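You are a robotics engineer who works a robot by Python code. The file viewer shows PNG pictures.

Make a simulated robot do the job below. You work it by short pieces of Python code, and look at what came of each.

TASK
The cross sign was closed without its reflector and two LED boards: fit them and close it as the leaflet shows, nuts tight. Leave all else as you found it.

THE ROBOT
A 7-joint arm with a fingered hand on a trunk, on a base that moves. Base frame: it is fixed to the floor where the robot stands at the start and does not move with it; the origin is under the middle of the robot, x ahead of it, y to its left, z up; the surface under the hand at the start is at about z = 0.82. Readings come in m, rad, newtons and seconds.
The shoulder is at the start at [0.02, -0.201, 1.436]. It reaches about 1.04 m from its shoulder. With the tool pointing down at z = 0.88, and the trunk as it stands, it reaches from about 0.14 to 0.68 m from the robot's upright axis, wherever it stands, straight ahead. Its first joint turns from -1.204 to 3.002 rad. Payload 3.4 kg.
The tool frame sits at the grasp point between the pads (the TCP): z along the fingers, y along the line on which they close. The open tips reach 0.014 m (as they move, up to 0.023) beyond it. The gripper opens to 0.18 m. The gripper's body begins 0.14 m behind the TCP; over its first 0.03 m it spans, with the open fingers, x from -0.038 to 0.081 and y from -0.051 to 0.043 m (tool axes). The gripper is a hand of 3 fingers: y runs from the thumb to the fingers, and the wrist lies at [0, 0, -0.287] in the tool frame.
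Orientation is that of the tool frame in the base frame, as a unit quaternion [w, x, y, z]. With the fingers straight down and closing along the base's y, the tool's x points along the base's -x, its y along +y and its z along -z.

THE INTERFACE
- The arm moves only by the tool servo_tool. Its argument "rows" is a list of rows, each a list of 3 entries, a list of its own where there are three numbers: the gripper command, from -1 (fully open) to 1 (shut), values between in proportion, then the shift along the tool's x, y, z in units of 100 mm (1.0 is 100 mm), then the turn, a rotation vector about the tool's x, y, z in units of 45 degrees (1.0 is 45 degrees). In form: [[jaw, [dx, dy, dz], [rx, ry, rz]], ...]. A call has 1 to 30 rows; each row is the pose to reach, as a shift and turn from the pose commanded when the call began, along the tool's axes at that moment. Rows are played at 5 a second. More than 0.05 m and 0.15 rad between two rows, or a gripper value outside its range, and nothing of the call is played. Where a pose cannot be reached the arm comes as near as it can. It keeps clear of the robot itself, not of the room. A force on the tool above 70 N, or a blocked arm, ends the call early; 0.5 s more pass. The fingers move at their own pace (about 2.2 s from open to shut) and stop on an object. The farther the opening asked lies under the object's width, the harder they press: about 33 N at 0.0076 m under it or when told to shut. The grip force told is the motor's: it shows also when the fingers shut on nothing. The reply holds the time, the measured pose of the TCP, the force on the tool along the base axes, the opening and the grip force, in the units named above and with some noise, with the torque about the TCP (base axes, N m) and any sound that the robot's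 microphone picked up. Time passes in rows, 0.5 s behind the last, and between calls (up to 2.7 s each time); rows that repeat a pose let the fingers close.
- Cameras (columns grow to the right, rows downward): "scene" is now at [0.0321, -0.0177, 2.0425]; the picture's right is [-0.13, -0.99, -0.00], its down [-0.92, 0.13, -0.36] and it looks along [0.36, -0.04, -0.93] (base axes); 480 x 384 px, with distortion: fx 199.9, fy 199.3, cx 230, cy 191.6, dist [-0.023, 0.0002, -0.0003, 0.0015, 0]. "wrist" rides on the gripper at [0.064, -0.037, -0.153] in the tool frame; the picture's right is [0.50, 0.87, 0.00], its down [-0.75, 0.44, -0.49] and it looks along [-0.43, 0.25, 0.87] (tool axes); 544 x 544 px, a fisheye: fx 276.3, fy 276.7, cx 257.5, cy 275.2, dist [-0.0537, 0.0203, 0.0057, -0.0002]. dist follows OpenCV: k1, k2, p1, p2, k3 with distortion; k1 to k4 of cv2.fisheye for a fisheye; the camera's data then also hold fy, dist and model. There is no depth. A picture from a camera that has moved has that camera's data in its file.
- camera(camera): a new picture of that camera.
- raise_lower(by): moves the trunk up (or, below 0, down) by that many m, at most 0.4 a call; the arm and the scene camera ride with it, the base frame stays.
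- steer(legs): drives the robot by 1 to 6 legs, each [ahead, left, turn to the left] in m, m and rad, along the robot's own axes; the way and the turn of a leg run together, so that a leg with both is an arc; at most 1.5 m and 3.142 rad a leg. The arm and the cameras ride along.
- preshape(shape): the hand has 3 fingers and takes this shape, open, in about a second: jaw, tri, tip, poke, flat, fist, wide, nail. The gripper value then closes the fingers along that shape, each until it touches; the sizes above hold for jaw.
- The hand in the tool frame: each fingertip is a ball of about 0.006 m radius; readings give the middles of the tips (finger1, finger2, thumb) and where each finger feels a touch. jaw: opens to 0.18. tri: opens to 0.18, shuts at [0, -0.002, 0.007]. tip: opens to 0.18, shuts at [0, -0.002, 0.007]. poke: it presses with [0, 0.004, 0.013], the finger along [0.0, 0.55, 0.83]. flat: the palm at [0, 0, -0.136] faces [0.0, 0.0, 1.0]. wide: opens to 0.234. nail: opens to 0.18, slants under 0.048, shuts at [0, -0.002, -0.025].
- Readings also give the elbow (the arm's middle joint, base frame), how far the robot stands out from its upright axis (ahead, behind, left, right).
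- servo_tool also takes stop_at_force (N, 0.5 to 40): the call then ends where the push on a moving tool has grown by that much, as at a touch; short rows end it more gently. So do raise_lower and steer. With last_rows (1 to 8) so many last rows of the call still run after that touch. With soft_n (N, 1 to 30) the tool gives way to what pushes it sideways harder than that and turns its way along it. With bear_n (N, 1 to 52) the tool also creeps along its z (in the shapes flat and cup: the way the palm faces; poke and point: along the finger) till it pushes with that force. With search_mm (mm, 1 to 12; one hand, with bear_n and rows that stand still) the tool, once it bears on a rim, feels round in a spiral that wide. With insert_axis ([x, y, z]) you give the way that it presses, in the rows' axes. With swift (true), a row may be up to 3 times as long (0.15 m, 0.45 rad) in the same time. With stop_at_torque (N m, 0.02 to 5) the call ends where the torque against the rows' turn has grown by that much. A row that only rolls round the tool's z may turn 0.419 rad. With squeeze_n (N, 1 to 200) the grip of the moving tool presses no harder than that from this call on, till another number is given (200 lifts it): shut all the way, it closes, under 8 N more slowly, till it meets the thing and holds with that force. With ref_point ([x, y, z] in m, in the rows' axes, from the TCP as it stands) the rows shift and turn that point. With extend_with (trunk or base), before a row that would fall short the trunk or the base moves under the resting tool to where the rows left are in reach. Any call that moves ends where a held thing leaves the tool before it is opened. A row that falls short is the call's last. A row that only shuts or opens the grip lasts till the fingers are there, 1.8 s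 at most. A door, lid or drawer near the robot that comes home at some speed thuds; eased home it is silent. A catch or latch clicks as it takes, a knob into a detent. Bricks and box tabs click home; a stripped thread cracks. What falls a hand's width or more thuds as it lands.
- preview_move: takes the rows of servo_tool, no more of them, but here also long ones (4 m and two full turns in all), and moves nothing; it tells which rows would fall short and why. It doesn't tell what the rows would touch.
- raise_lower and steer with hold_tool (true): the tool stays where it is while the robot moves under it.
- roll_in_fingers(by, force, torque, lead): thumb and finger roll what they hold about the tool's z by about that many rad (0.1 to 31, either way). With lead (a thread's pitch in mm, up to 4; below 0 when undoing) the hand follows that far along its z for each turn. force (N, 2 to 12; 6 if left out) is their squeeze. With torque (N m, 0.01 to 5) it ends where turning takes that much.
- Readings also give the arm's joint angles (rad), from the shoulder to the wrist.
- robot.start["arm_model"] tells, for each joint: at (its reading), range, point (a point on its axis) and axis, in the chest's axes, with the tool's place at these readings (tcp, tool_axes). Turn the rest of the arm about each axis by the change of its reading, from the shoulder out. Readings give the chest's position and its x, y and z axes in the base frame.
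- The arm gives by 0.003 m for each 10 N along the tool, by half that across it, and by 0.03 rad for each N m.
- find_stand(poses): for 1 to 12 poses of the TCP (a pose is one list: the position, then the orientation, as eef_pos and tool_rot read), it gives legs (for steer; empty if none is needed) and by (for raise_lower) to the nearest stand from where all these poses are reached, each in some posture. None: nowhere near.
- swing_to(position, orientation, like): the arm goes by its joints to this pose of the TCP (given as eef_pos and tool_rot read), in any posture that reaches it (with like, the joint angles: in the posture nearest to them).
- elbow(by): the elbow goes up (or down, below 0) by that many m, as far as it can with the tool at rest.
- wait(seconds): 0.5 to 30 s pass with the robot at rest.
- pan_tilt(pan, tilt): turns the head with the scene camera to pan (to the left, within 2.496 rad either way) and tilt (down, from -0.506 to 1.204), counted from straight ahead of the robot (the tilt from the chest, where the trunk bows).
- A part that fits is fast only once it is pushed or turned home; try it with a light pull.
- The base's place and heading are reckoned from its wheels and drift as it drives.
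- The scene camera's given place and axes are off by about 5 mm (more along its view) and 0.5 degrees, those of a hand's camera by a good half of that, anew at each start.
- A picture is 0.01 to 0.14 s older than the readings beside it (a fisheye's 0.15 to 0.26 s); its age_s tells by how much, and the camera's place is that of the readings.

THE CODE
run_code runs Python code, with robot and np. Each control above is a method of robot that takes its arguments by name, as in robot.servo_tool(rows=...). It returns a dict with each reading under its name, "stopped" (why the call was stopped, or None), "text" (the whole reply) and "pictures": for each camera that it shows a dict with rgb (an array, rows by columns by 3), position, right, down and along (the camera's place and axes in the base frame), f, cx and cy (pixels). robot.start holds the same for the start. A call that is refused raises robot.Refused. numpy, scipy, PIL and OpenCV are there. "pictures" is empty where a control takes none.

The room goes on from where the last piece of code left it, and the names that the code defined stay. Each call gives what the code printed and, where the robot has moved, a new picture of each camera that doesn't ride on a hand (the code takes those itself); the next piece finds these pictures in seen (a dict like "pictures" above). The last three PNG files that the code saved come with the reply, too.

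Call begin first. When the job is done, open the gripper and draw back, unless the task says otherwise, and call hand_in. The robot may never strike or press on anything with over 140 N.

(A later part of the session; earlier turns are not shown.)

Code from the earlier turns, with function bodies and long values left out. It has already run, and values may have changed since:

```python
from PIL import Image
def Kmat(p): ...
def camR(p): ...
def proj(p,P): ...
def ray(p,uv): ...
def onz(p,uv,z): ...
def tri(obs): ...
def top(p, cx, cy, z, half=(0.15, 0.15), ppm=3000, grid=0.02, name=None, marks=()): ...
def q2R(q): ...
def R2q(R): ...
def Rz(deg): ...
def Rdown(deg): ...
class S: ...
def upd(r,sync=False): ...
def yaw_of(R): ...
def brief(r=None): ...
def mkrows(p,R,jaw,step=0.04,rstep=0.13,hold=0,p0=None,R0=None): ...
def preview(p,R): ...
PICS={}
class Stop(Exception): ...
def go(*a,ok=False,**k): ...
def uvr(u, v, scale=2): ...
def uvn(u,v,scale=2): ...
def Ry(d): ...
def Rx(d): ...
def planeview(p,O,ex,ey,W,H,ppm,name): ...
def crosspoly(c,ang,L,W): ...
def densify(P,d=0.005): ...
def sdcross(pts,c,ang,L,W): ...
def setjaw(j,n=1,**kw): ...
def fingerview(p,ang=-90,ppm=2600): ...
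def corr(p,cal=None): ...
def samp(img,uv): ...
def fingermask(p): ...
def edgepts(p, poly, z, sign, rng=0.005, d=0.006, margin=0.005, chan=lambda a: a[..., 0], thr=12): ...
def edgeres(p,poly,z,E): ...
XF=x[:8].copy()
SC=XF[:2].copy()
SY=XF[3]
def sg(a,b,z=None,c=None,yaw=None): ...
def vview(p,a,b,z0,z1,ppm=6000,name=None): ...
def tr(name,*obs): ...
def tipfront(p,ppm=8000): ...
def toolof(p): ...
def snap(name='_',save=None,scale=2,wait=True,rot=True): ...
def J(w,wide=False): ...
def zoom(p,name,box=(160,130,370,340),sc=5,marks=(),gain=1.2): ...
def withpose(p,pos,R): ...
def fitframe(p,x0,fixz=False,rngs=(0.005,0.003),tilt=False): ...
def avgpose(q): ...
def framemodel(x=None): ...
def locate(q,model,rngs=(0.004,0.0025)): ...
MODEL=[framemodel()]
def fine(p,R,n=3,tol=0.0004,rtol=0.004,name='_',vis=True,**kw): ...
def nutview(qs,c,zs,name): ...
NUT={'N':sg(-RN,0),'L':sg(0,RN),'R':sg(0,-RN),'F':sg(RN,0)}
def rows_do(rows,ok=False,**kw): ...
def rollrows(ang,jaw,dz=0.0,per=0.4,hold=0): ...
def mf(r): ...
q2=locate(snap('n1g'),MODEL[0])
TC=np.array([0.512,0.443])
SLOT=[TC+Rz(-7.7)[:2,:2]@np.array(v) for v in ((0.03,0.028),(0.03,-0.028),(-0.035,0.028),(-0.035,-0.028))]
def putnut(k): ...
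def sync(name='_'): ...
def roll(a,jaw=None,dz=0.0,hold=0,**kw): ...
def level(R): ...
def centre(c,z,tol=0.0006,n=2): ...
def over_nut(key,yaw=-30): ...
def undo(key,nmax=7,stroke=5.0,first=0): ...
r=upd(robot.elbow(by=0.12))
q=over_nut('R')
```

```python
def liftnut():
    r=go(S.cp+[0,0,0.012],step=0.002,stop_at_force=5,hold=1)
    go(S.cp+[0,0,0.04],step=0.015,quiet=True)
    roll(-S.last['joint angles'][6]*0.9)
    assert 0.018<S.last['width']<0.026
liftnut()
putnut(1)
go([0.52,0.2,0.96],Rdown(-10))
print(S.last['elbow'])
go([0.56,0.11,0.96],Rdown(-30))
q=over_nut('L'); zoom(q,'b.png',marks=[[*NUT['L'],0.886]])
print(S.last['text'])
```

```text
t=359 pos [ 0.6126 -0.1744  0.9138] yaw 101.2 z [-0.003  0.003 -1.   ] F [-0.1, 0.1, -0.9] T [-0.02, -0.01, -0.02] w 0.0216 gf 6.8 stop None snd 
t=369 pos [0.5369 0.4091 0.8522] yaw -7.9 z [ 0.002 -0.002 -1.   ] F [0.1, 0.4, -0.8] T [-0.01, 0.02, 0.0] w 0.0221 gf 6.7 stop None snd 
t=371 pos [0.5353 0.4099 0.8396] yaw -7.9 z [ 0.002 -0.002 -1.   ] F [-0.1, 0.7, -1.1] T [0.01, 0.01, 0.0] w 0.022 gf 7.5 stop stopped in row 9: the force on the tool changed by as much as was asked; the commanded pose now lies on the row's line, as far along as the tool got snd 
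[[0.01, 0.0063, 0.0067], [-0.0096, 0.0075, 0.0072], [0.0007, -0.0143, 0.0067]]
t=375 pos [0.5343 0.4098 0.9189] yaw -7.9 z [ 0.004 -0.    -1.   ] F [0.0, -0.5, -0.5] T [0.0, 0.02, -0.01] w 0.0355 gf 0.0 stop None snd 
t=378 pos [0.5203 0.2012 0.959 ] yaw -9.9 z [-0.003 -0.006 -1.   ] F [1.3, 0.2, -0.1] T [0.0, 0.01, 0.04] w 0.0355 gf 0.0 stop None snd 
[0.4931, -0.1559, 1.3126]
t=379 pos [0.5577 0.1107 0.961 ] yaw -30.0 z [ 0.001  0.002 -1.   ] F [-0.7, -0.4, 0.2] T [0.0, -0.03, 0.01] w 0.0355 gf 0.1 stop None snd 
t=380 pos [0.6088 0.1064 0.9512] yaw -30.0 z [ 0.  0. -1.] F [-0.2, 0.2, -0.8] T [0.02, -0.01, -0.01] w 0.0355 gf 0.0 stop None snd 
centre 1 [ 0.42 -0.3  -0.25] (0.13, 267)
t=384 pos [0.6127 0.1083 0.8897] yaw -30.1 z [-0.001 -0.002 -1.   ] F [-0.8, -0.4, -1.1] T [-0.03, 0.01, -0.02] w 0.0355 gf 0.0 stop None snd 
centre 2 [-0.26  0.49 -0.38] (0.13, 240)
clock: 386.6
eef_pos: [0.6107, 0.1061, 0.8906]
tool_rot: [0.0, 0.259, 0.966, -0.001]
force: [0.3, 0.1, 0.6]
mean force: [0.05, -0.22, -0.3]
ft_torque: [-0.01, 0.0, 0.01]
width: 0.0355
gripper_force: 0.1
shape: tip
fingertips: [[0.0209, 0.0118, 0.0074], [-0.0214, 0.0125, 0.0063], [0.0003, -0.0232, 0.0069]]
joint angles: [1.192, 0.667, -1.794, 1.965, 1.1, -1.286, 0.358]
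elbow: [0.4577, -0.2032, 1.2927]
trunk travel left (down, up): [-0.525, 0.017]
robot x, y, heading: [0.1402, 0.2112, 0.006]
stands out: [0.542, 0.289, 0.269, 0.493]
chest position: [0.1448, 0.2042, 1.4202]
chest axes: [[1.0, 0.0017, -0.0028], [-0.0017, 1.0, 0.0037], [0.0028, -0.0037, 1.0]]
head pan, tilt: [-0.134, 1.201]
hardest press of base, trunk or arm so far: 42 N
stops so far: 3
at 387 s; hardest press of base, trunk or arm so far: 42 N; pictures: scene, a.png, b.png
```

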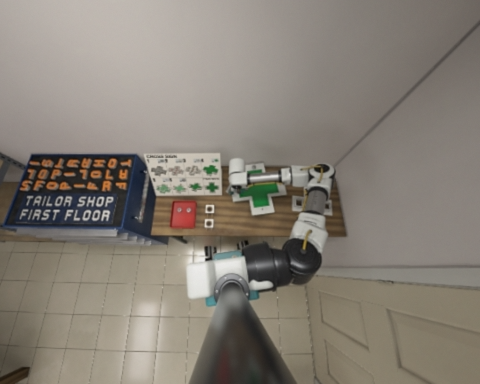

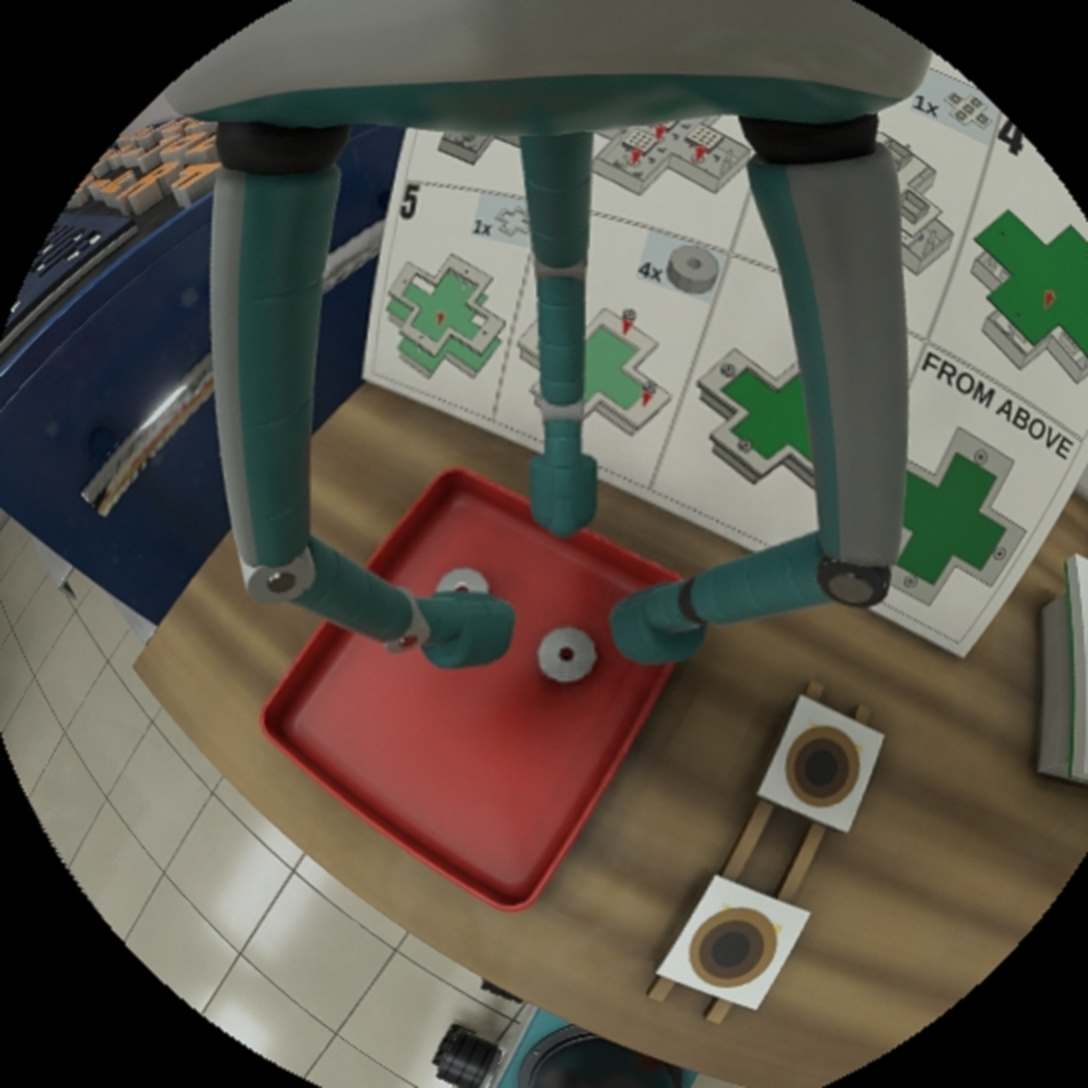

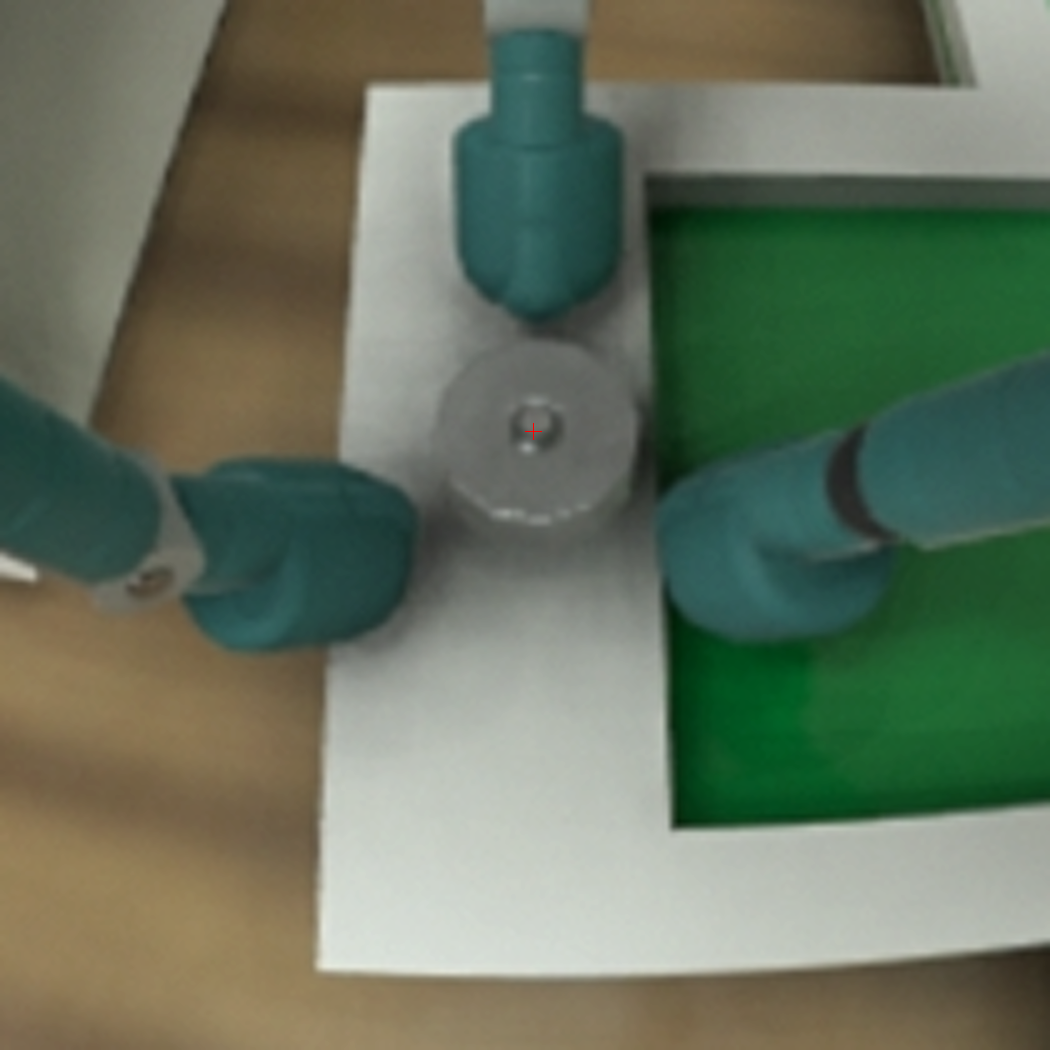

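```python
def undo(key,nmax=9,stroke=5.0,start=2.5,first=0):
    dz=stroke/(2*np.pi)*0.001; z=0.8900+first*dz
    for i in range(first,nmax):
        if i>first: setjaw(J(0.034),1)
        roll(start-S.last['joint angles'][6] if i==first else stroke,hold=1,**({'stop_at_force':3} if i==first else {}))
        centre(NUT[key],z,tol=0.001,n=1)
        r=setjaw(1,1,squeeze_n=12 if i==0 else 10)
        r=roll(-stroke,dz=-dz,hold=2); z+=dz
        print(i,'turns %.2f'%((i+1)*stroke/2/np.pi),'w',r['width'],'F',mf(r),'T',r['ft_torque'],'q7',r['joint angles'][6],'elb',r['elbow'])
        if (i+1)*stroke/2/np.pi>3.7:
            q=sync('u0')
            r=rows_do([[1,[0,0,-0.01*k],[0,0,0]] for k in range(1,8)],stop_at_force=3.5,ok=True)
            q2=sync('u1'); print('  pull',r['stopped'] is not None,np.round((q2['eef']-q['eef'])*1000,1),mf(S.last),S.last['width'])
            if not r['stopped']: return True
            go(q['eef'],quiet=True,hold=1)
    return False
print(undo('L',stroke=4.5,start=2.0))
nutview([PICS['u0'],PICS['u1']],NUT['L'],[0.888,0.890,0.892,0.894,0.896],'b.png')
```

```text
centre 0 [-0.46  0.1   0.28] (0.2, 206)
0 turns 0.72 w 0.0221 F [-0.64 -0.96 -0.06] T [-0.03, 0.01, -0.06] q7 -2.396 elb [0.4928, -0.1803, 1.3709]
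centre 0 [-0.25 -0.36 -0.69] (0.2, 198)
1 turns 1.43 w 0.02 F [ 0.12 -2.63  0.95] T [-0.01, -0.02, -0.02] q7 -2.391 elb [0.4922, -0.1809, 1.3759]
centre 0 [-0.12 -0.53  0.41] (0.17, 201)
2 turns 2.15 w 0.0202 F [ 1.   -1.94 -0.63] T [0.01, -0.03, -0.01] q7 -2.393 elb [0.497, -0.1805, 1.3733]
centre 0 [ 0.14 -0.54  0.18] (0.23, 202)
3 turns 2.86 w 0.0213 F [-0.59  0.45 -0.21] T [-0.02, 0.01, -0.03] q7 -2.398 elb [0.4922, -0.1814, 1.371]
centre 0 [-0.27 -0.55 -0.54] (0.21, 209)
4 turns 3.58 w 0.0207 F [-1.11 -2.49  0.65] T [-0.01, 0.04, -0.02] q7 -2.393 elb [0.4942, -0.1798, 1.3775]
centre 0 [-0.31 -0.16  0.41] (0.18, 204)
5 turns 4.30 w 0.0206 F [ 0.89 -0.74 -0.09] T [0.0, 0.0, 0.01] q7 -2.391 elb [0.4967, -0.1822, 1.3767]
  pull False [0.1 0.4 6.9] [ 0.15 -0.6  -0.94] 0.0218
True
at 443 s; hardest press of base, trunk or arm so far: 42 N; pictures: scene, b.png
```

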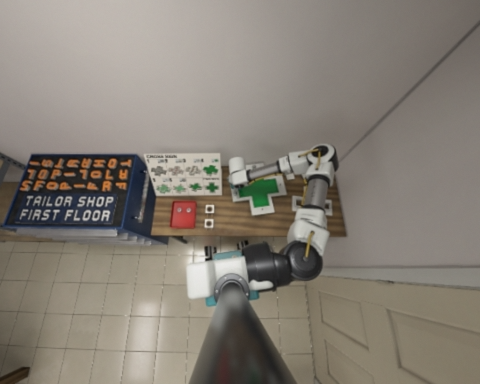

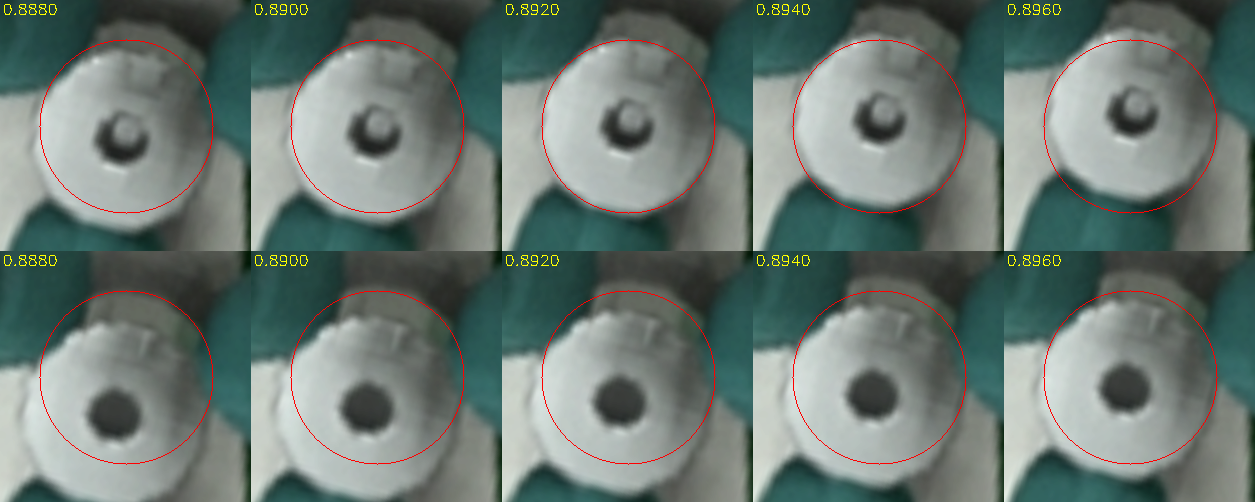

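```python
liftnut()
go([0.56,0.11,0.96],quiet=True)
putnut(2)
go([0.52,0.2,0.96],Rdown(-10))
go([0.6,-0.03,0.98],Rdown(-30),jaw=-1,hold=4)
q=snap('s5'); print(fitframe(withpose(q,*avgpose(q)),XF),XF)
go([0.64,-0.03,0.98],Rdown(-100),hold=2)
q=snap('s6','b.png'); print(fitframe(withpose(q,*avgpose(q)),XF),XF)
top(q,0.74,-0.03,0.821,half=(0.08,0.3),ppm=2500,grid=0.02,name='c.png');
```

```text
t=445 pos [0.6105 0.1071 0.9136] yaw 133.7 z [ 0.001  0.002 -1.   ] F [-0.8, -0.3, -0.9] T [-0.02, -0.05, -0.01] w 0.0211 gf 6.6 stop None snd 
t=454 pos [0.4777 0.4728 0.8541] yaw -7.8 z [-0.    -0.002 -1.   ] F [1.3, -0.5, -0.3] T [-0.01, -0.03, 0.01] w 0.0204 gf 6.6 stop None snd 
t=457 pos [0.4799 0.4739 0.8405] yaw -7.9 z [ 0.004 -0.004 -1.   ] F [0.1, 0.1, 0.7] T [0.01, -0.01, 0.0] w 0.0212 gf 8.8 stop stopped in row 10: the force on the tool changed by as much as was asked; the commanded pose now lies on the row's line, as far along as the tool got snd 
[[0.0095, 0.0082, 0.0071], [-0.012, 0.0065, 0.007], [-0.0016, -0.0121, 0.0063]]
t=461 pos [0.4815 0.4738 0.9193] yaw -7.9 z [ 0.004 -0.004 -1.   ] F [0.8, 0.1, -0.5] T [-0.01, 0.01, 0.0] w 0.0366 gf 0.0 stop None snd 
t=464 pos [0.5203 0.199  0.9628] yaw -9.9 z [-0.005  0.008 -1.   ] F [-0.3, 0.2, 0.9] T [0.01, -0.01, 0.01] w 0.0366 gf 0.2 stop None snd 
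t=466 pos [ 0.6019 -0.0304  0.9805] yaw -29.9 z [-0.007 -0.002 -1.   ] F [-1.0, -0.6, 0.8] T [0.03, 0.01, 0.02] w 0.18 gf 0.0 stop None snd 
(array([ 0.61085491, -0.03278243,  0.87260588,  0.77587363]), np.float64(0.16753166645092882), 292) [ 0.61177038 -0.03272526  0.87302896  0.77769506  0.33534371  0.1348431
  0.24797839  0.09755801]
t=469 pos [ 0.641  -0.0301  0.9786] yaw -100.0 z [-0.004  0.005 -1.   ] F [0.2, 0.1, 0.0] T [0.03, 0.01, 0.01] w 0.18 gf 0.1 stop None snd 
(array([ 0.61124322, -0.03369649,  0.87252246,  0.80076287]), np.float64(0.14047107270345272), 316) [ 0.61177038 -0.03272526  0.87302896  0.77769506  0.33534371  0.1348431
  0.24797839  0.09755801]
at 469 s; hardest press of base, trunk or arm so far: 42 N; pictures: scene, a.png, b.png, c.png
```

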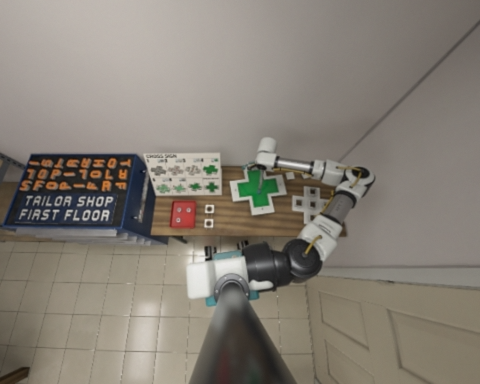

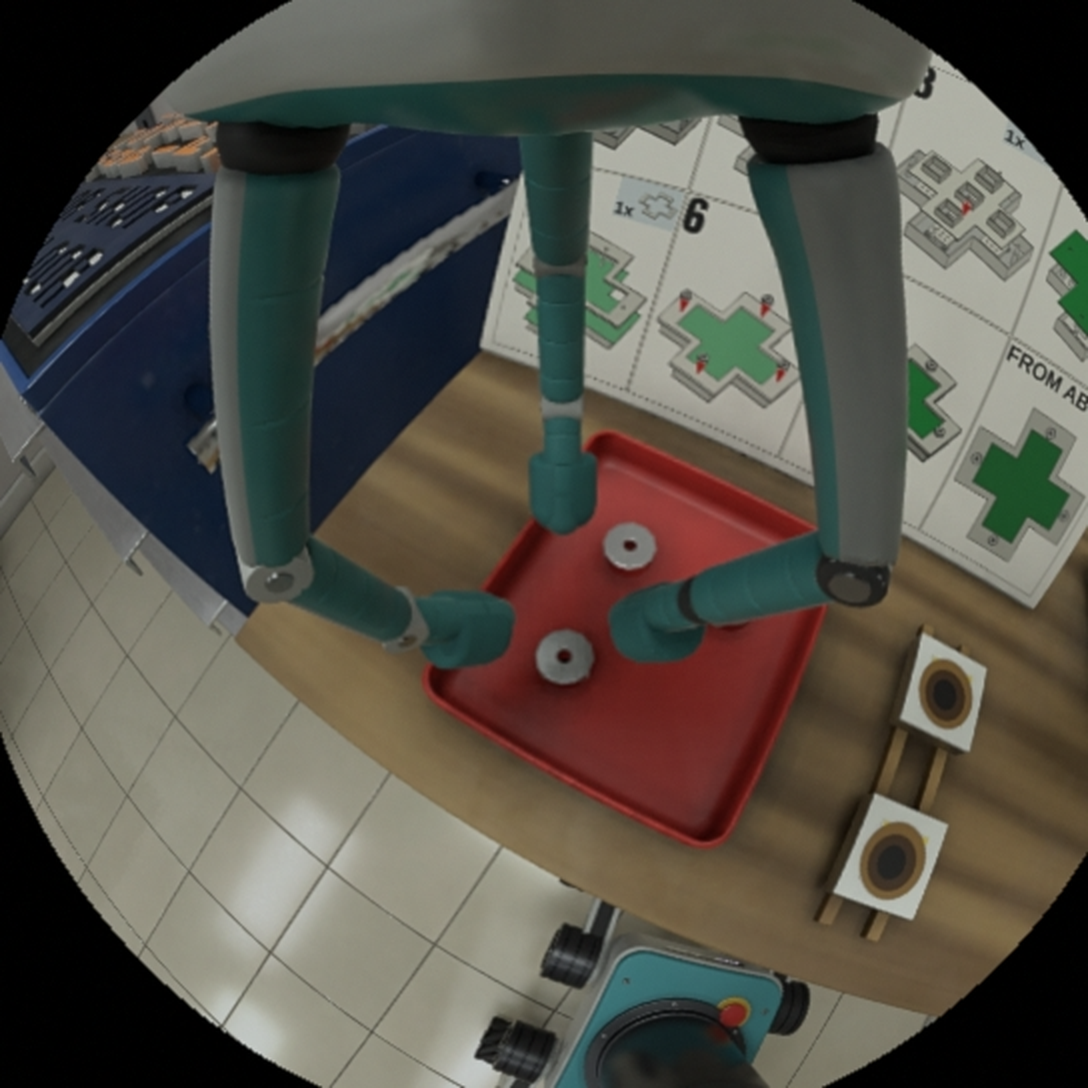

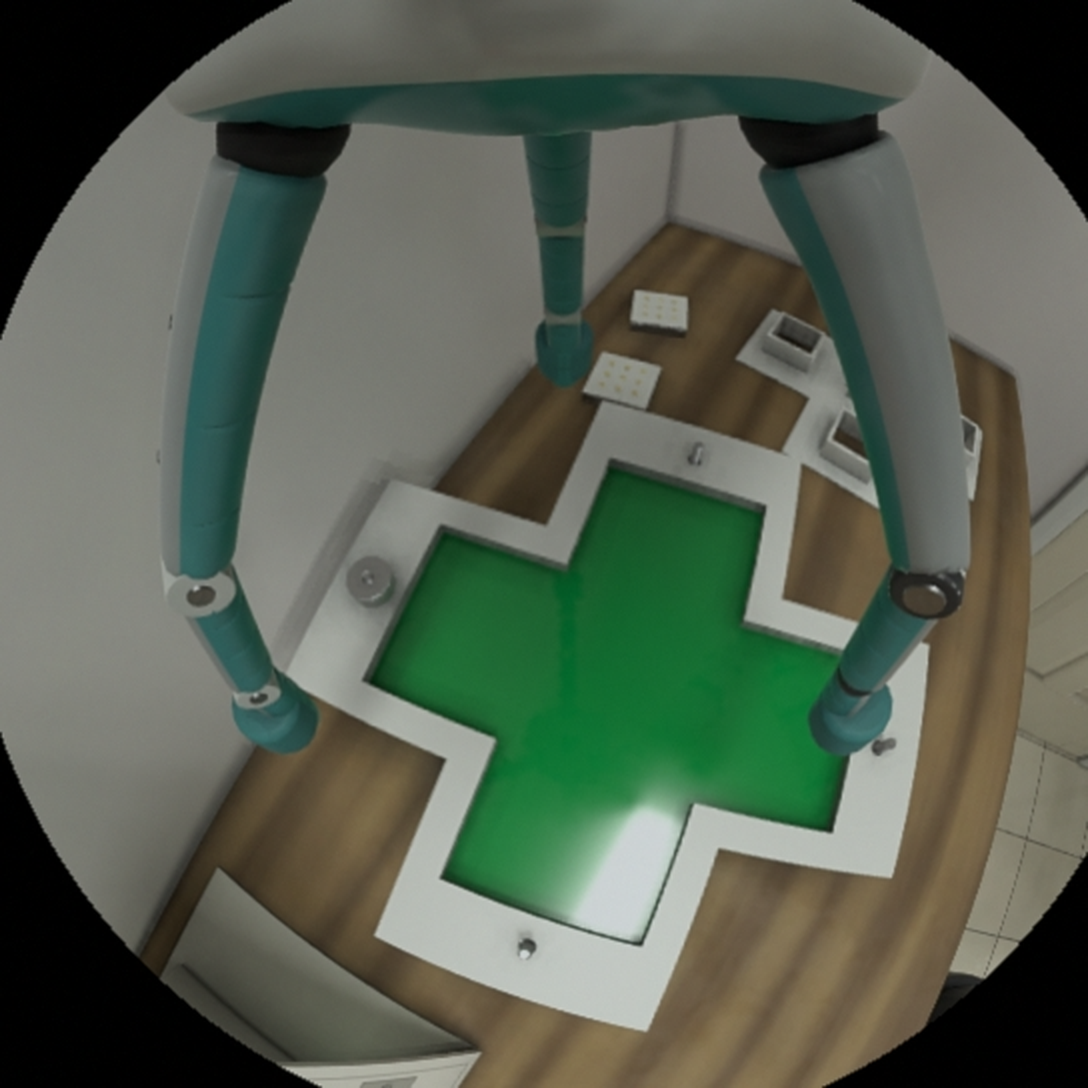

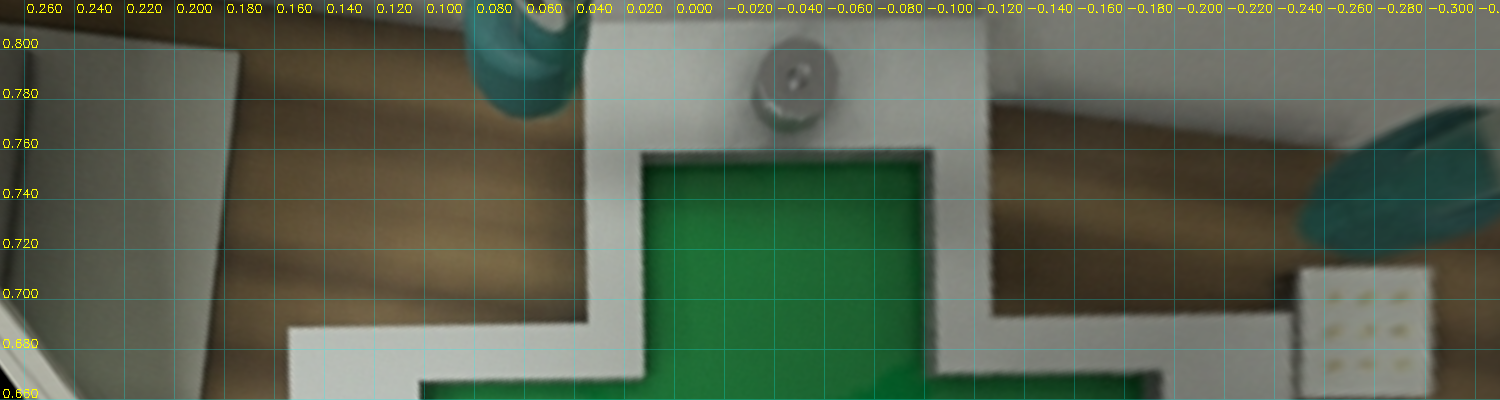

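```python
def fermat(c,yaw,corner,zball,tilt=7.5,r=0.120,zt=-0.0075):
    # corner: direction (deg, in the plate's frame) of the corner that finger2 takes
    a=yaw+corner
    R=Rz(a)@Ry(-tilt)@Rdown(-30)
    m=np.array([np.cos(np.pi/6),-0.5,0])*r/2+[0,0,zt]
    return np.r_[c[:2],zball]-R@m,R
go([0.58,0.0,1.0],Rdown(20))
r=upd(robot.preshape(shape='wide')); setjaw(-1,2); print(S.last['fingertips'])
p,R=fermat(SC,SY,135,0.93)
preview(p,R)
go(p,R,hold=1)
p,R=fermat(SC,SY,135,0.888)
go(p,R,hold=1,step=0.01)
q=fine(p,R,name='f1',n=2)
print(S.last['joint angles'])
def tipsw(q): return q['eef']+q['tips']@q['R'].T
def insign(P,c=None,yaw=None): 
    c=SC if c is None else c; yaw=SY if yaw is None else yaw
    P=np.atleast_2d(P); return np.c_[(P[:,:2]-c[:2])@Rz(yaw)[:2,:2],P[:,2]]
print(np.round(insign(tipsw(q)),4))
zoom(q,'a.png',box=(0,0,544,544),sc=2,marks=tipsw(q));
```

```text
t=473 pos [ 5.811e-01 -9.000e-04  9.996e-01] yaw 20.2 z [-0.002 -0.    -1.   ] F [-1.1, 0.3, 0.9] T [-0.01, -0.05, -0.03] w 0.18 gf 0.1 stop None snd 
[[0.109, 0.0626, -0.0103], [-0.1072, 0.062, -0.0095], [-0.001, -0.1253, -0.0087]]
every row is in reach
fingertips at the last pose, as now bent (base frame): [[0.54, -0.112, 0.931], [0.482, 0.094, 0.956], [0.69, 0.043, 0.93]]
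t=478 pos [0.5683 0.0091 0.9293] yaw 105.8 z [-0.097  0.093 -0.991] F [-0.4, 0.2, 0.5] T [-0.01, 0.02, 0.0] w 0.2338 gf 0.1 stop None snd 
t=479 pos [0.5692 0.0097 0.8877] yaw 105.7 z [-0.094  0.094 -0.991] F [-0.3, 0.0, 0.2] T [0.02, -0.01, 0.0] w 0.2338 gf 0.0 stop None snd 
fine 2 err mm [-0.41 -0.63  0.38] mrad [-4.4  4.6 -4.2] (array([ 1. ,  1.4, -0.7,  0.6, -0.4, -0.7]), 0.1, 263)
[1.358, 0.922, -2.009, 2.059, 1.26, -1.056, -2.208]
[[-0.0735 -0.0788  0.8893]
 [-0.1288  0.1288  0.9136]
 [ 0.0787  0.0769  0.8893]]
at 482 s; hardest press of base, trunk or arm so far: 42 N; pictures: scene, a.png
```

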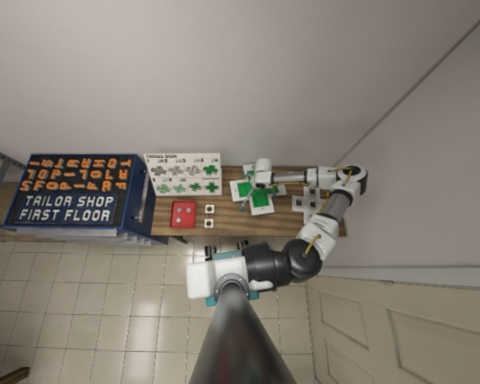

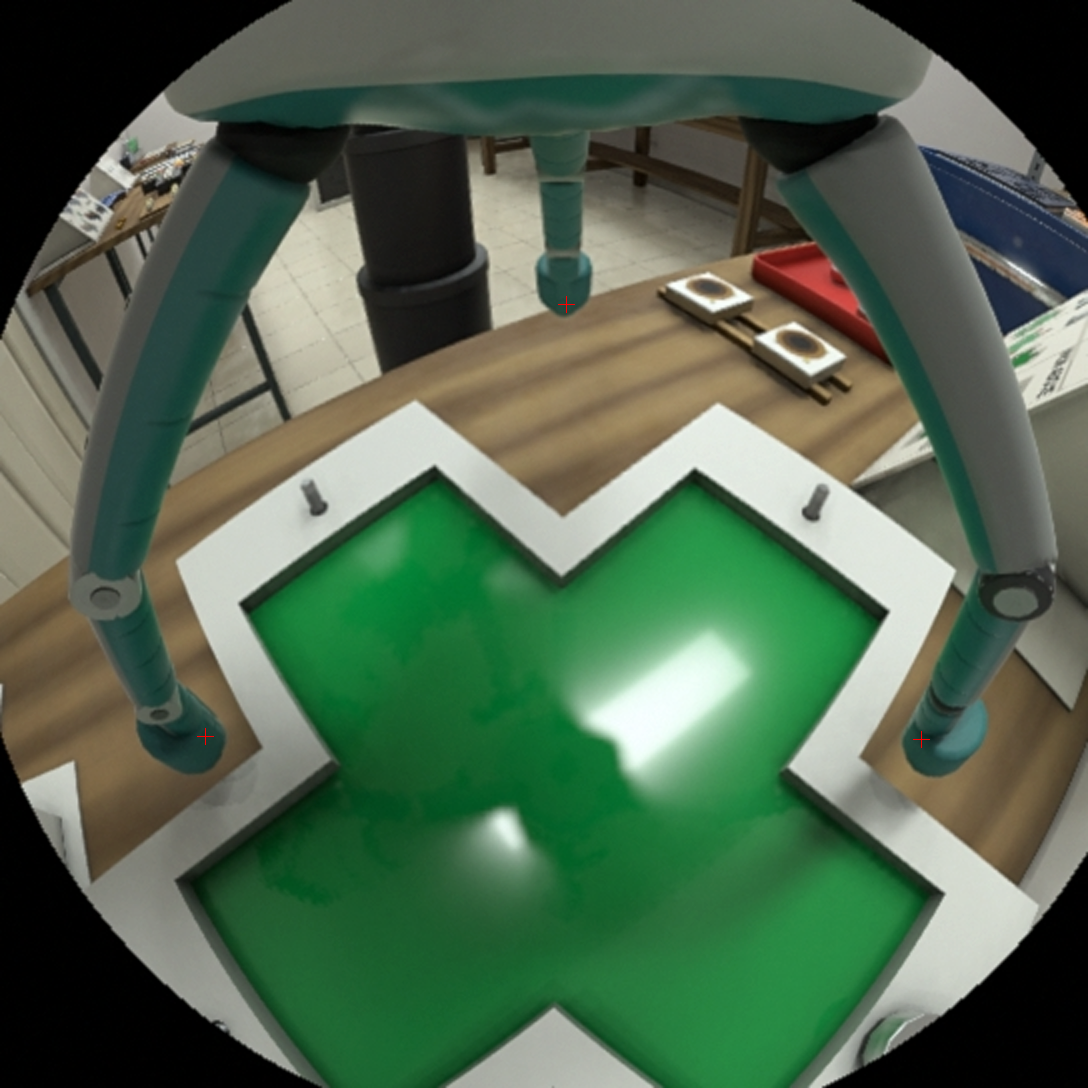

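```python
p,R=fermat(SC,SY,135,0.870)
r=go(p,R,step=0.002,stop_at_force=2.5,ok=True,hold=2); print(r.get('touch'))
q=sync('f2'); print(np.round((q['eef']-p)*1000,1),np.round(insign(tipsw(q)),4),mf(S.last),S.last.get('touch'))
def tipzoom(q,name,sc=6):
    t=[]
    for u in proj(q,tipsw(q)):
        u0=int(np.clip(u[0]-40,0,464));v0=int(np.clip(u[1]-45,0,454)); t.append(zoom(q,None,box=(u0,v0,u0+80,v0+90),sc=sc))
    Image.fromarray(np.hstack(t)).save(name)
tipzoom(q,'a.png')
```

```text
t=484 pos [0.5678 0.008  0.8701] yaw 105.6 z [-0.093  0.088 -0.992] F [0.1, 0.1, 1.1] T [-0.01, 0.01, -0.01] w 0.2338 gf 0.1 stop None snd 
None
[-0.7 -0.4  0.3] [[-0.0748 -0.0798  0.8731]
 [-0.1297  0.1281  0.8958]
 [ 0.0777  0.0757  0.8714]] [-0.1  -0.33 -0.12] None
at 485 s; hardest press of base, trunk or arm so far: 42 N; pictures: scene, a.png
```

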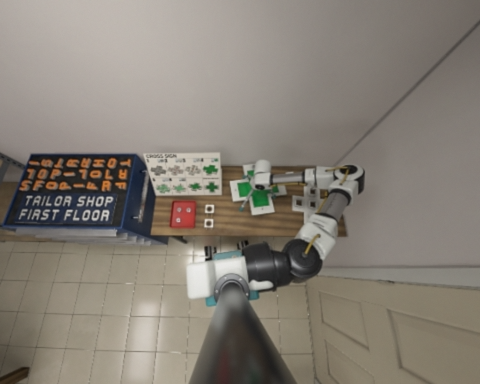

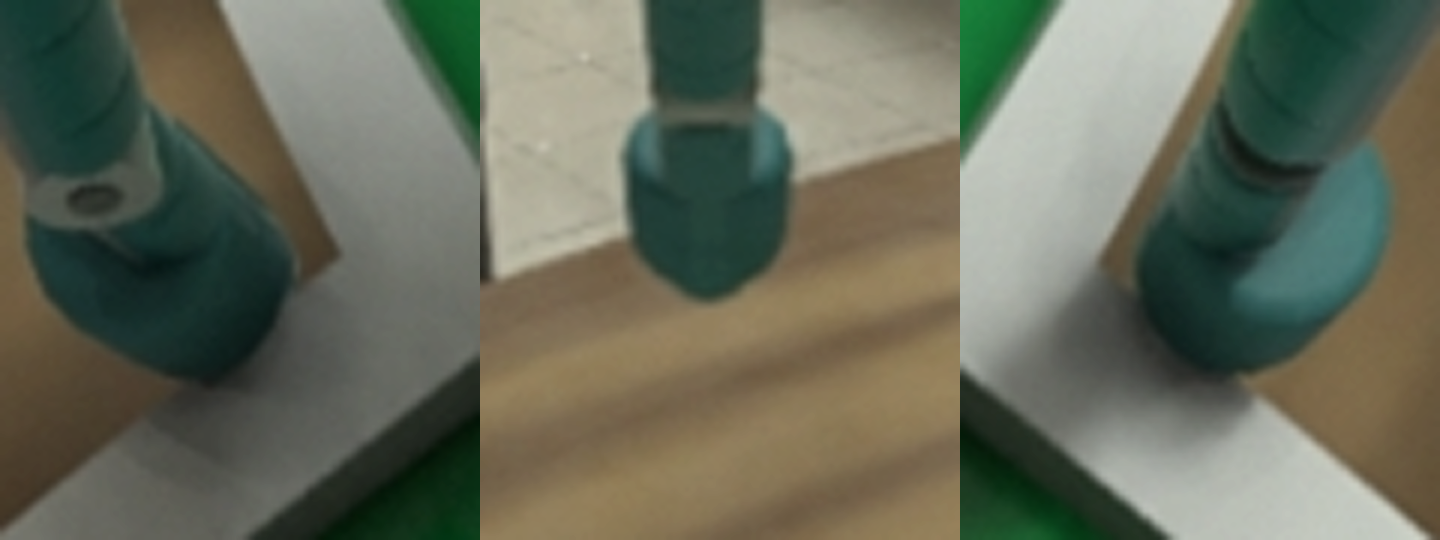

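```python
def tipsnow(r=None):
    r=r or S.last; return S.cp+np.array(r['fingertips'])@S.cR.T
for j in (-0.85,-0.5,0.0,0.5,1):
    r=setjaw(j,3,squeeze_n=6)
    print(j,'w',r['width'],'gf',r['gripper_force'],'F',mf(r),'T',r['ft_torque'],r['stopped']); print('   ',np.round(insign(tipsnow()),4).tolist(),r.get('touch'))
    if np.linalg.norm(mf(r))>8 or r['stopped']: break
q=sync('f3'); print(q['fit'],np.round((q['eef']-p)*1000,1)); tipzoom(q,'a.png'); zoom(q,'b.png',box=(0,0,544,544),sc=2,marks=tipsw(q));
```

```text
-0.85 w 0.2221 gf 5.8 F [ 1.5  -0.53  0.41] T [0.09, -0.2, 0.03] None
    [[-0.0752, -0.07, 0.8708], [-0.1158, 0.1142, 0.8855], [0.0704, 0.0731, 0.8702]] [[0.0977, 0.0565, -0.009], None, [0.0, -0.1131, -0.0086]]
-0.5 w 0.2221 gf 6.0 F [ 3.27 -1.61  0.89] T [0.04, -0.15, 0.0] None
    [[-0.0752, -0.07, 0.8708], [-0.1158, 0.1142, 0.8855], [0.0704, 0.0731, 0.8702]] [[0.0982, 0.0572, -0.0089], None, [0.0, -0.1136, -0.0084]]
0.0 w 0.2222 gf 6.1 F [ 3.42 -1.46  0.48] T [0.05, -0.07, -0.03] None
    [[-0.0743, -0.0696, 0.8703], [-0.1158, 0.1142, 0.8855], [0.0704, 0.0731, 0.8702]] [[0.0982, 0.0566, -0.0088], None, [0.0004, -0.1132, -0.0094]]
0.5 w 0.2222 gf 5.6 F [ 3.02 -1.84  0.74] T [0.06, -0.11, -0.01] None
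    [[-0.0743, -0.0696, 0.8703], [-0.1158, 0.1142, 0.8855], [0.0704, 0.0731, 0.8702]] [[0.0983, 0.057, -0.0087], None, [0.0, -0.1131, -0.0092]]
1 w 0.2222 gf 6.3 F [ 3.12 -1.35  0.58] T [0.04, -0.12, -0.04] None
    [[-0.0743, -0.0696, 0.8703], [-0.1158, 0.1142, 0.8855], [0.0704, 0.0731, 0.8702]] [[0.0979, 0.0573, -0.0093], None, [0.0001, -0.1134, -0.009]]
(array([-0.1,  0.6, -1. , -0.3,  1.5, -0.4]), 0.1, 226) [ 0.9 -1.1  1. ]
at 490 s; hardest press of base, trunk or arm so far: 42 N; pictures: scene, a.png, b.png
```

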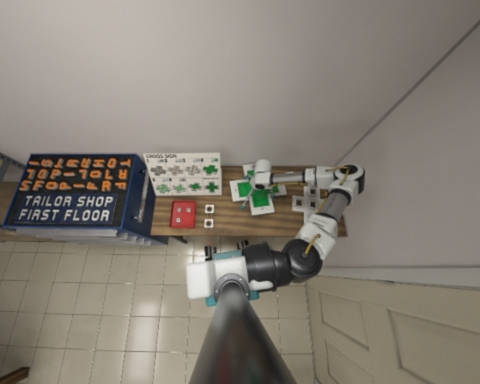

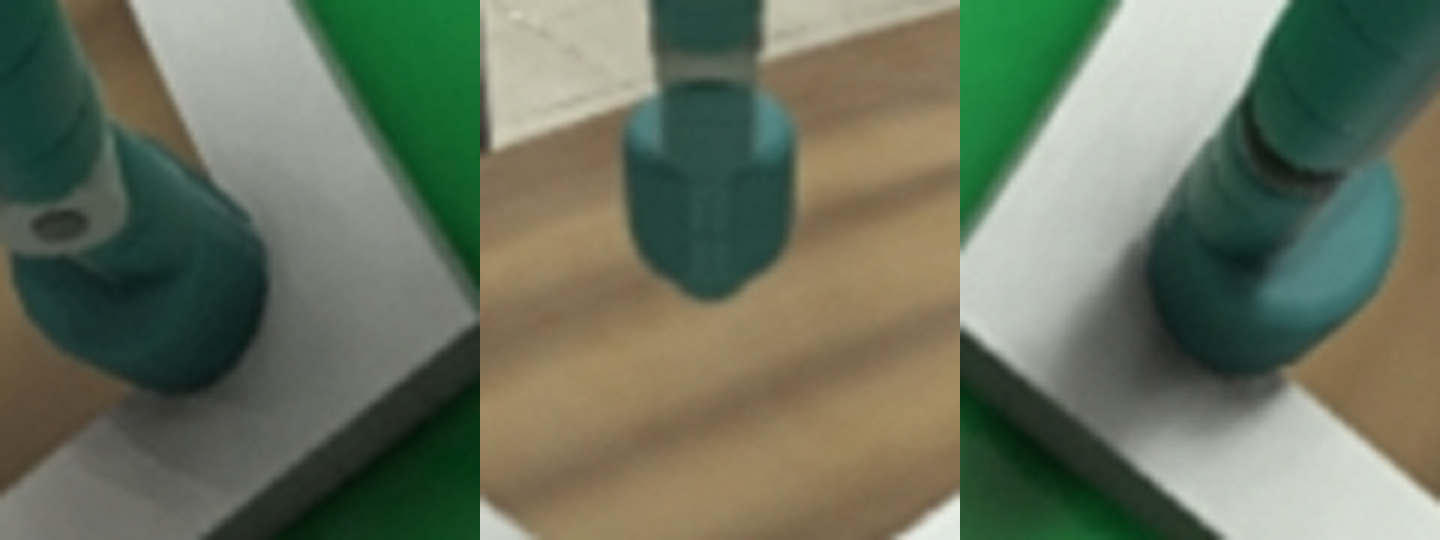

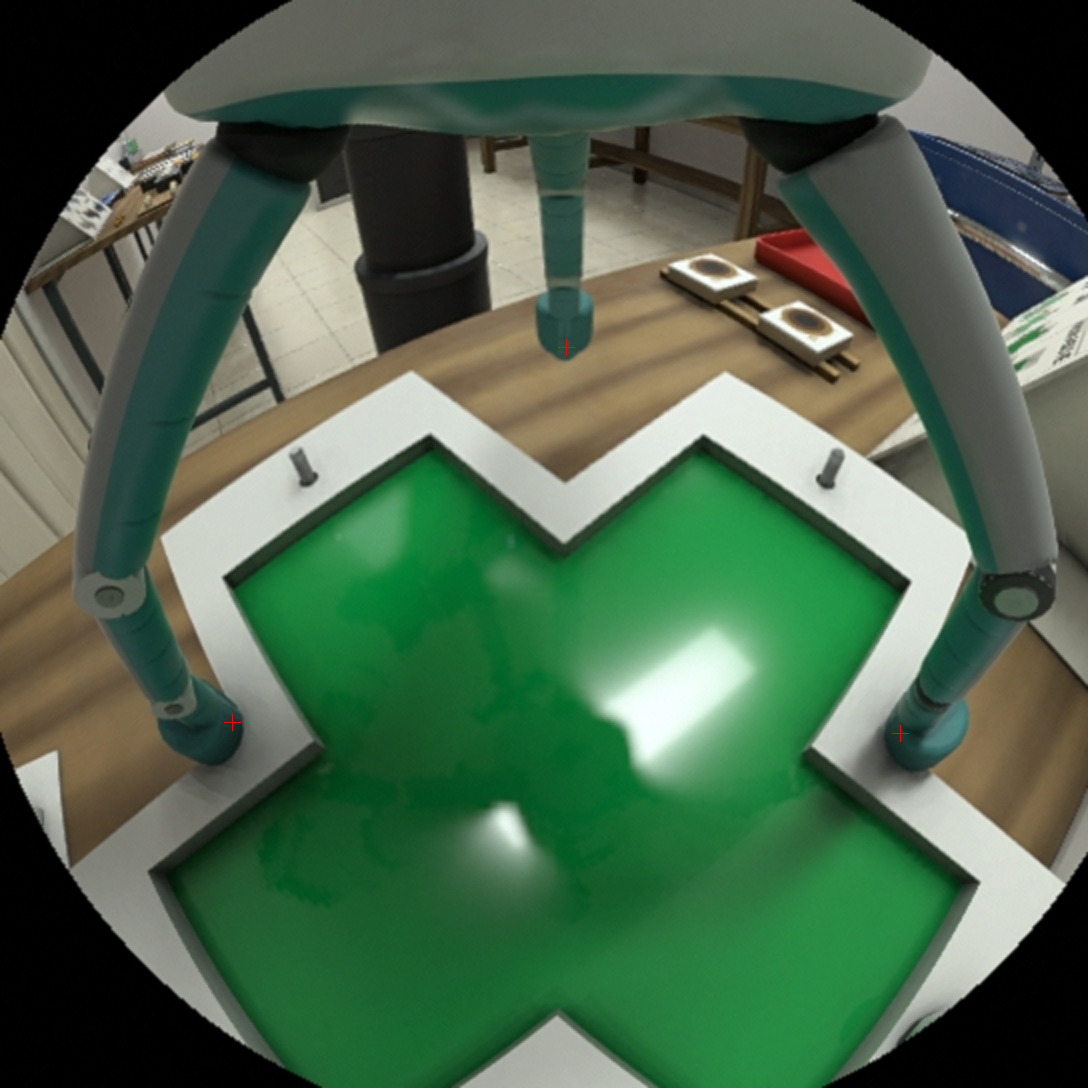

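```python
for sq in (12,20,200):
    r=setjaw(1,6,squeeze_n=sq)
    print(sq,'w',r['width'],'gf',r['gripper_force'],'F',mf(r),'T',r['ft_torque'],r['stopped']); print('   ',np.round(insign(tipsnow()),4).tolist(),r.get('touch'))
    if np.linalg.norm(mf(r))>12 or r['stopped']: break
q=snap('f4'); q=withpose(q,*avgpose(q)); print(fitframe(q,XF)); tipzoom(q,'a.png'); zoom(q,'b.png',box=(0,0,544,544),sc=2,marks=tipsw(q));
```

```text
12 w 0.2025 gf 12.3 F [ 4.4  -2.2   1.09] T [0.04, -0.17, 0.0] None
    [[-0.0741, -0.0699, 0.8714], [-0.1048, 0.1043, 0.8799], [0.0701, 0.0717, 0.8697]] [[0.0967, 0.0567, -0.0084], None, [0.0009, -0.1121, -0.0101]]
20 w 0.1931 gf 19.7 F [ 5.45 -3.42  5.11] T [-0.25, -0.32, 0.22] None
    [[-0.0759, -0.0687, 0.8675], [-0.0824, 0.0824, 0.865], [0.0687, 0.0716, 0.8672]] [[0.0953, 0.0579, -0.0063], None, [0.0009, -0.11, -0.006]]
200 w 0.1592 gf 33.4 F [ 5.76 -3.36  9.08] T [-0.06, -0.06, -0.09] None
    [[-0.0753, -0.0695, 0.867], [-0.0746, 0.0726, 0.8619], [0.067, 0.0706, 0.8668]] [[0.0963, 0.0592, -0.0051], [-0.0339, 0.0225, 0.0147], [0.0011, -0.1105, -0.0047]]
(array([ 0.60997799, -0.0328904 ,  0.87323778,  0.44125788]), np.float64(0.08328908527213005), 208)
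at 495 s; hardest press of base, trunk or arm so far: 42 N; pictures: scene, a.png, b.png
```

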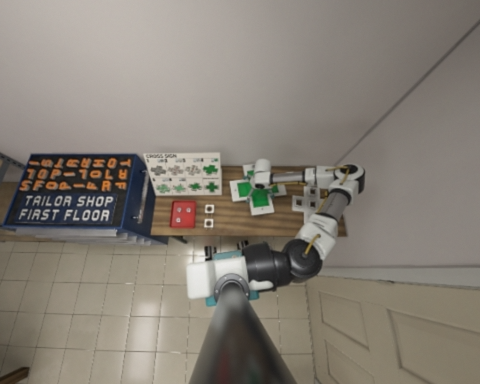

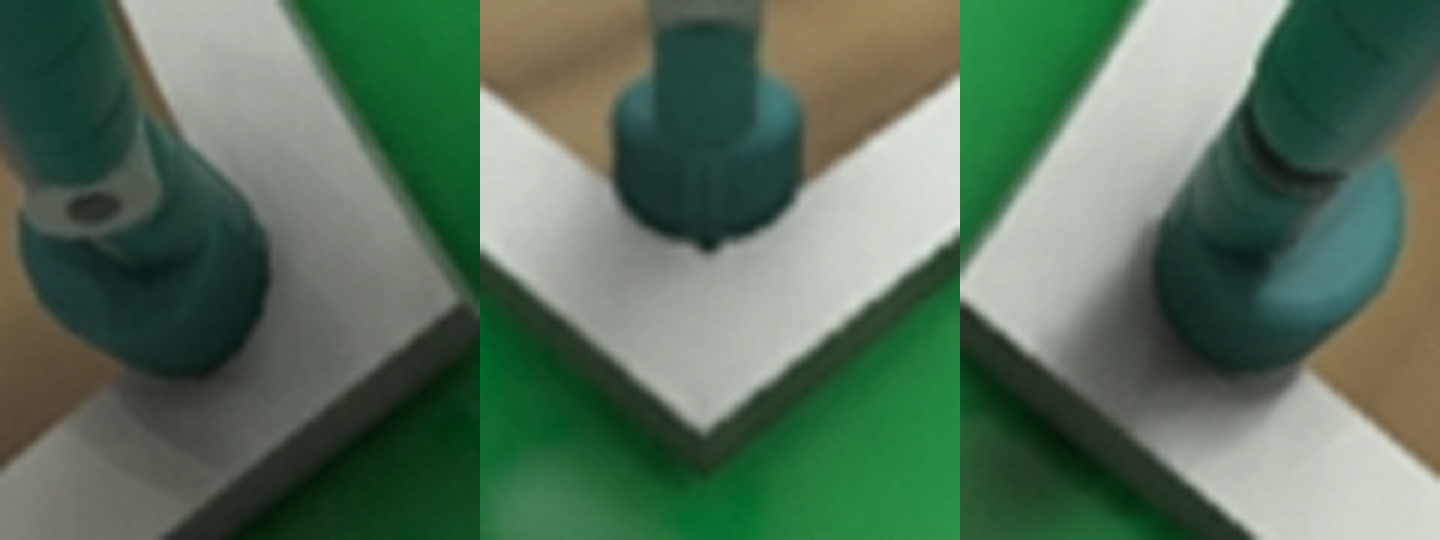

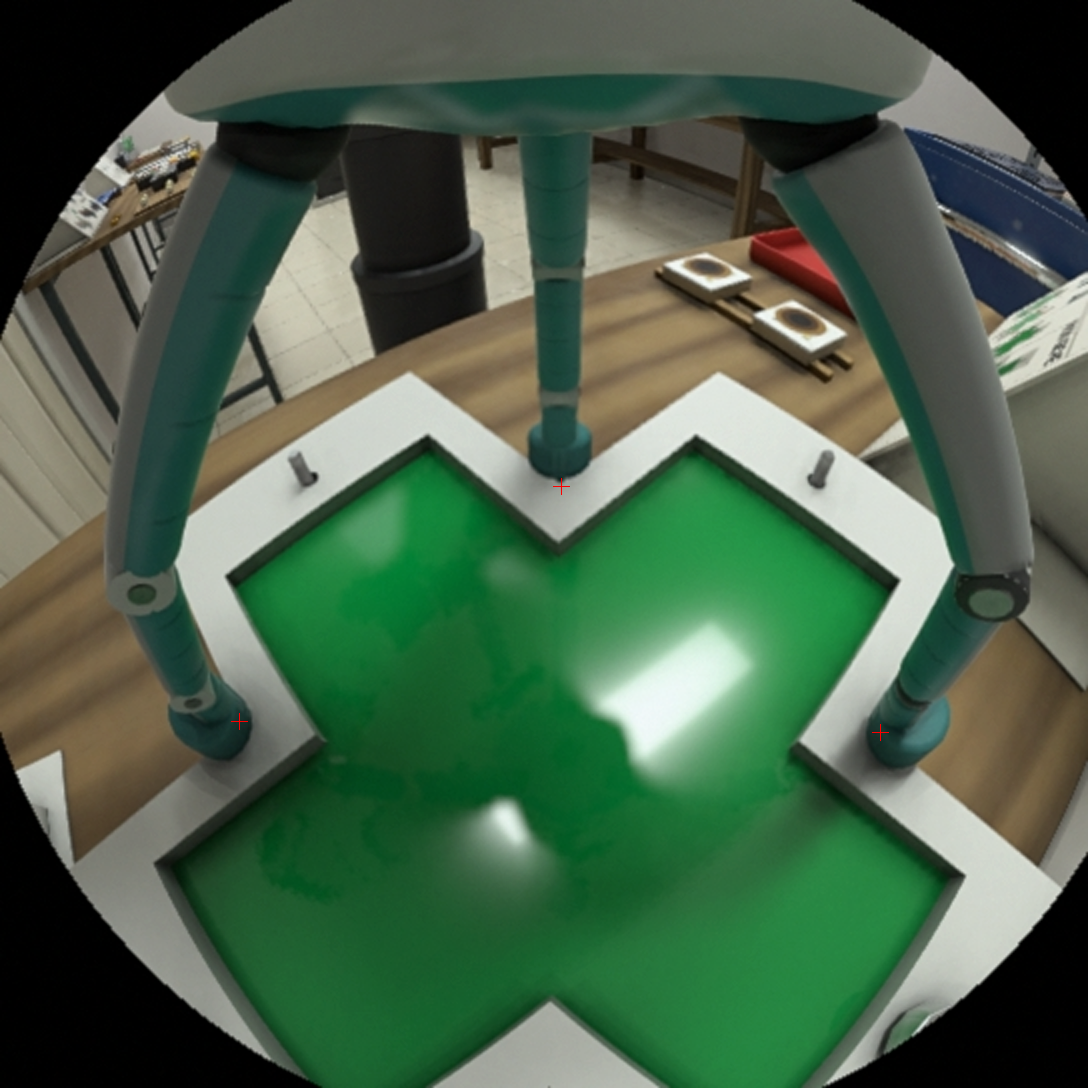

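```python
S.cp,S.cR=q['eef'].copy(),q['R'].copy()
r=go(S.cp+[0.001,-0.0005,0.003],step=0.001,hold=3); print(mf(r),r['fingertips'])
if mf(r)[2]>3: r=go(S.cp+[0.0,0,0.002],step=0.001,hold=3); print(mf(r),r['fingertips'])
q0=snap('f5'); q0=withpose(q0,*avgpose(q0)); y0=fitframe(q0,XF); print(y0)
r=go(S.cp+[-0.012,0,0],step=0.001,hold=2,stop_at_force=15,ok=True); print(mf(r),r['fingertips'])
q=snap('f6'); q=withpose(q,*avgpose(q)); x0=y0[0].copy(); x0[:2]+=(q['eef']-q0['eef'])[:2]; print(q['eef']-q0['eef'],fitframe(q,x0,rngs=(0.008,0.004,0.003)))
zoom(q,'b.png',box=(0,0,544,544),sc=2,marks=tipsw(q));
```

```text
t=497 pos [0.5726 0.0081 0.8761] yaw 105.4 z [-0.088  0.085 -0.992] F [6.7, 0.0, 1.4] T [-0.03, -0.03, -0.08] w 0.1586 gf 33.4 stop None snd 
[6.69 0.52 2.21] [[0.0971, 0.0602, -0.0033], [-0.0372, 0.0235, 0.0155], [0.0005, -0.1127, -0.0028]]
(array([ 0.61123674, -0.03216515,  0.87311519,  0.40452578]), np.float64(0.09333226482532342), 208)
t=501 pos [0.5659 0.0062 0.8766] yaw 105.9 z [-0.086  0.082 -0.993] F [15.7, -0.4, 3.1] T [-0.19, 0.1, 0.21] w 0.1558 gf 33.0 stop None snd 
[15.47 -0.08  2.87] [[0.0988, 0.0576, -0.002], [-0.0372, 0.0202, 0.0152], [-0.0004, -0.1149, -0.0039]]
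[-0.00667427 -0.00184989  0.00124414] (array([ 0.60780335, -0.03260396,  0.87402393,  1.13781968]), np.float64(0.12688554825652523), 208)
at 502 s; hardest press of base, trunk or arm so far: 42 N; pictures: scene, b.png
```

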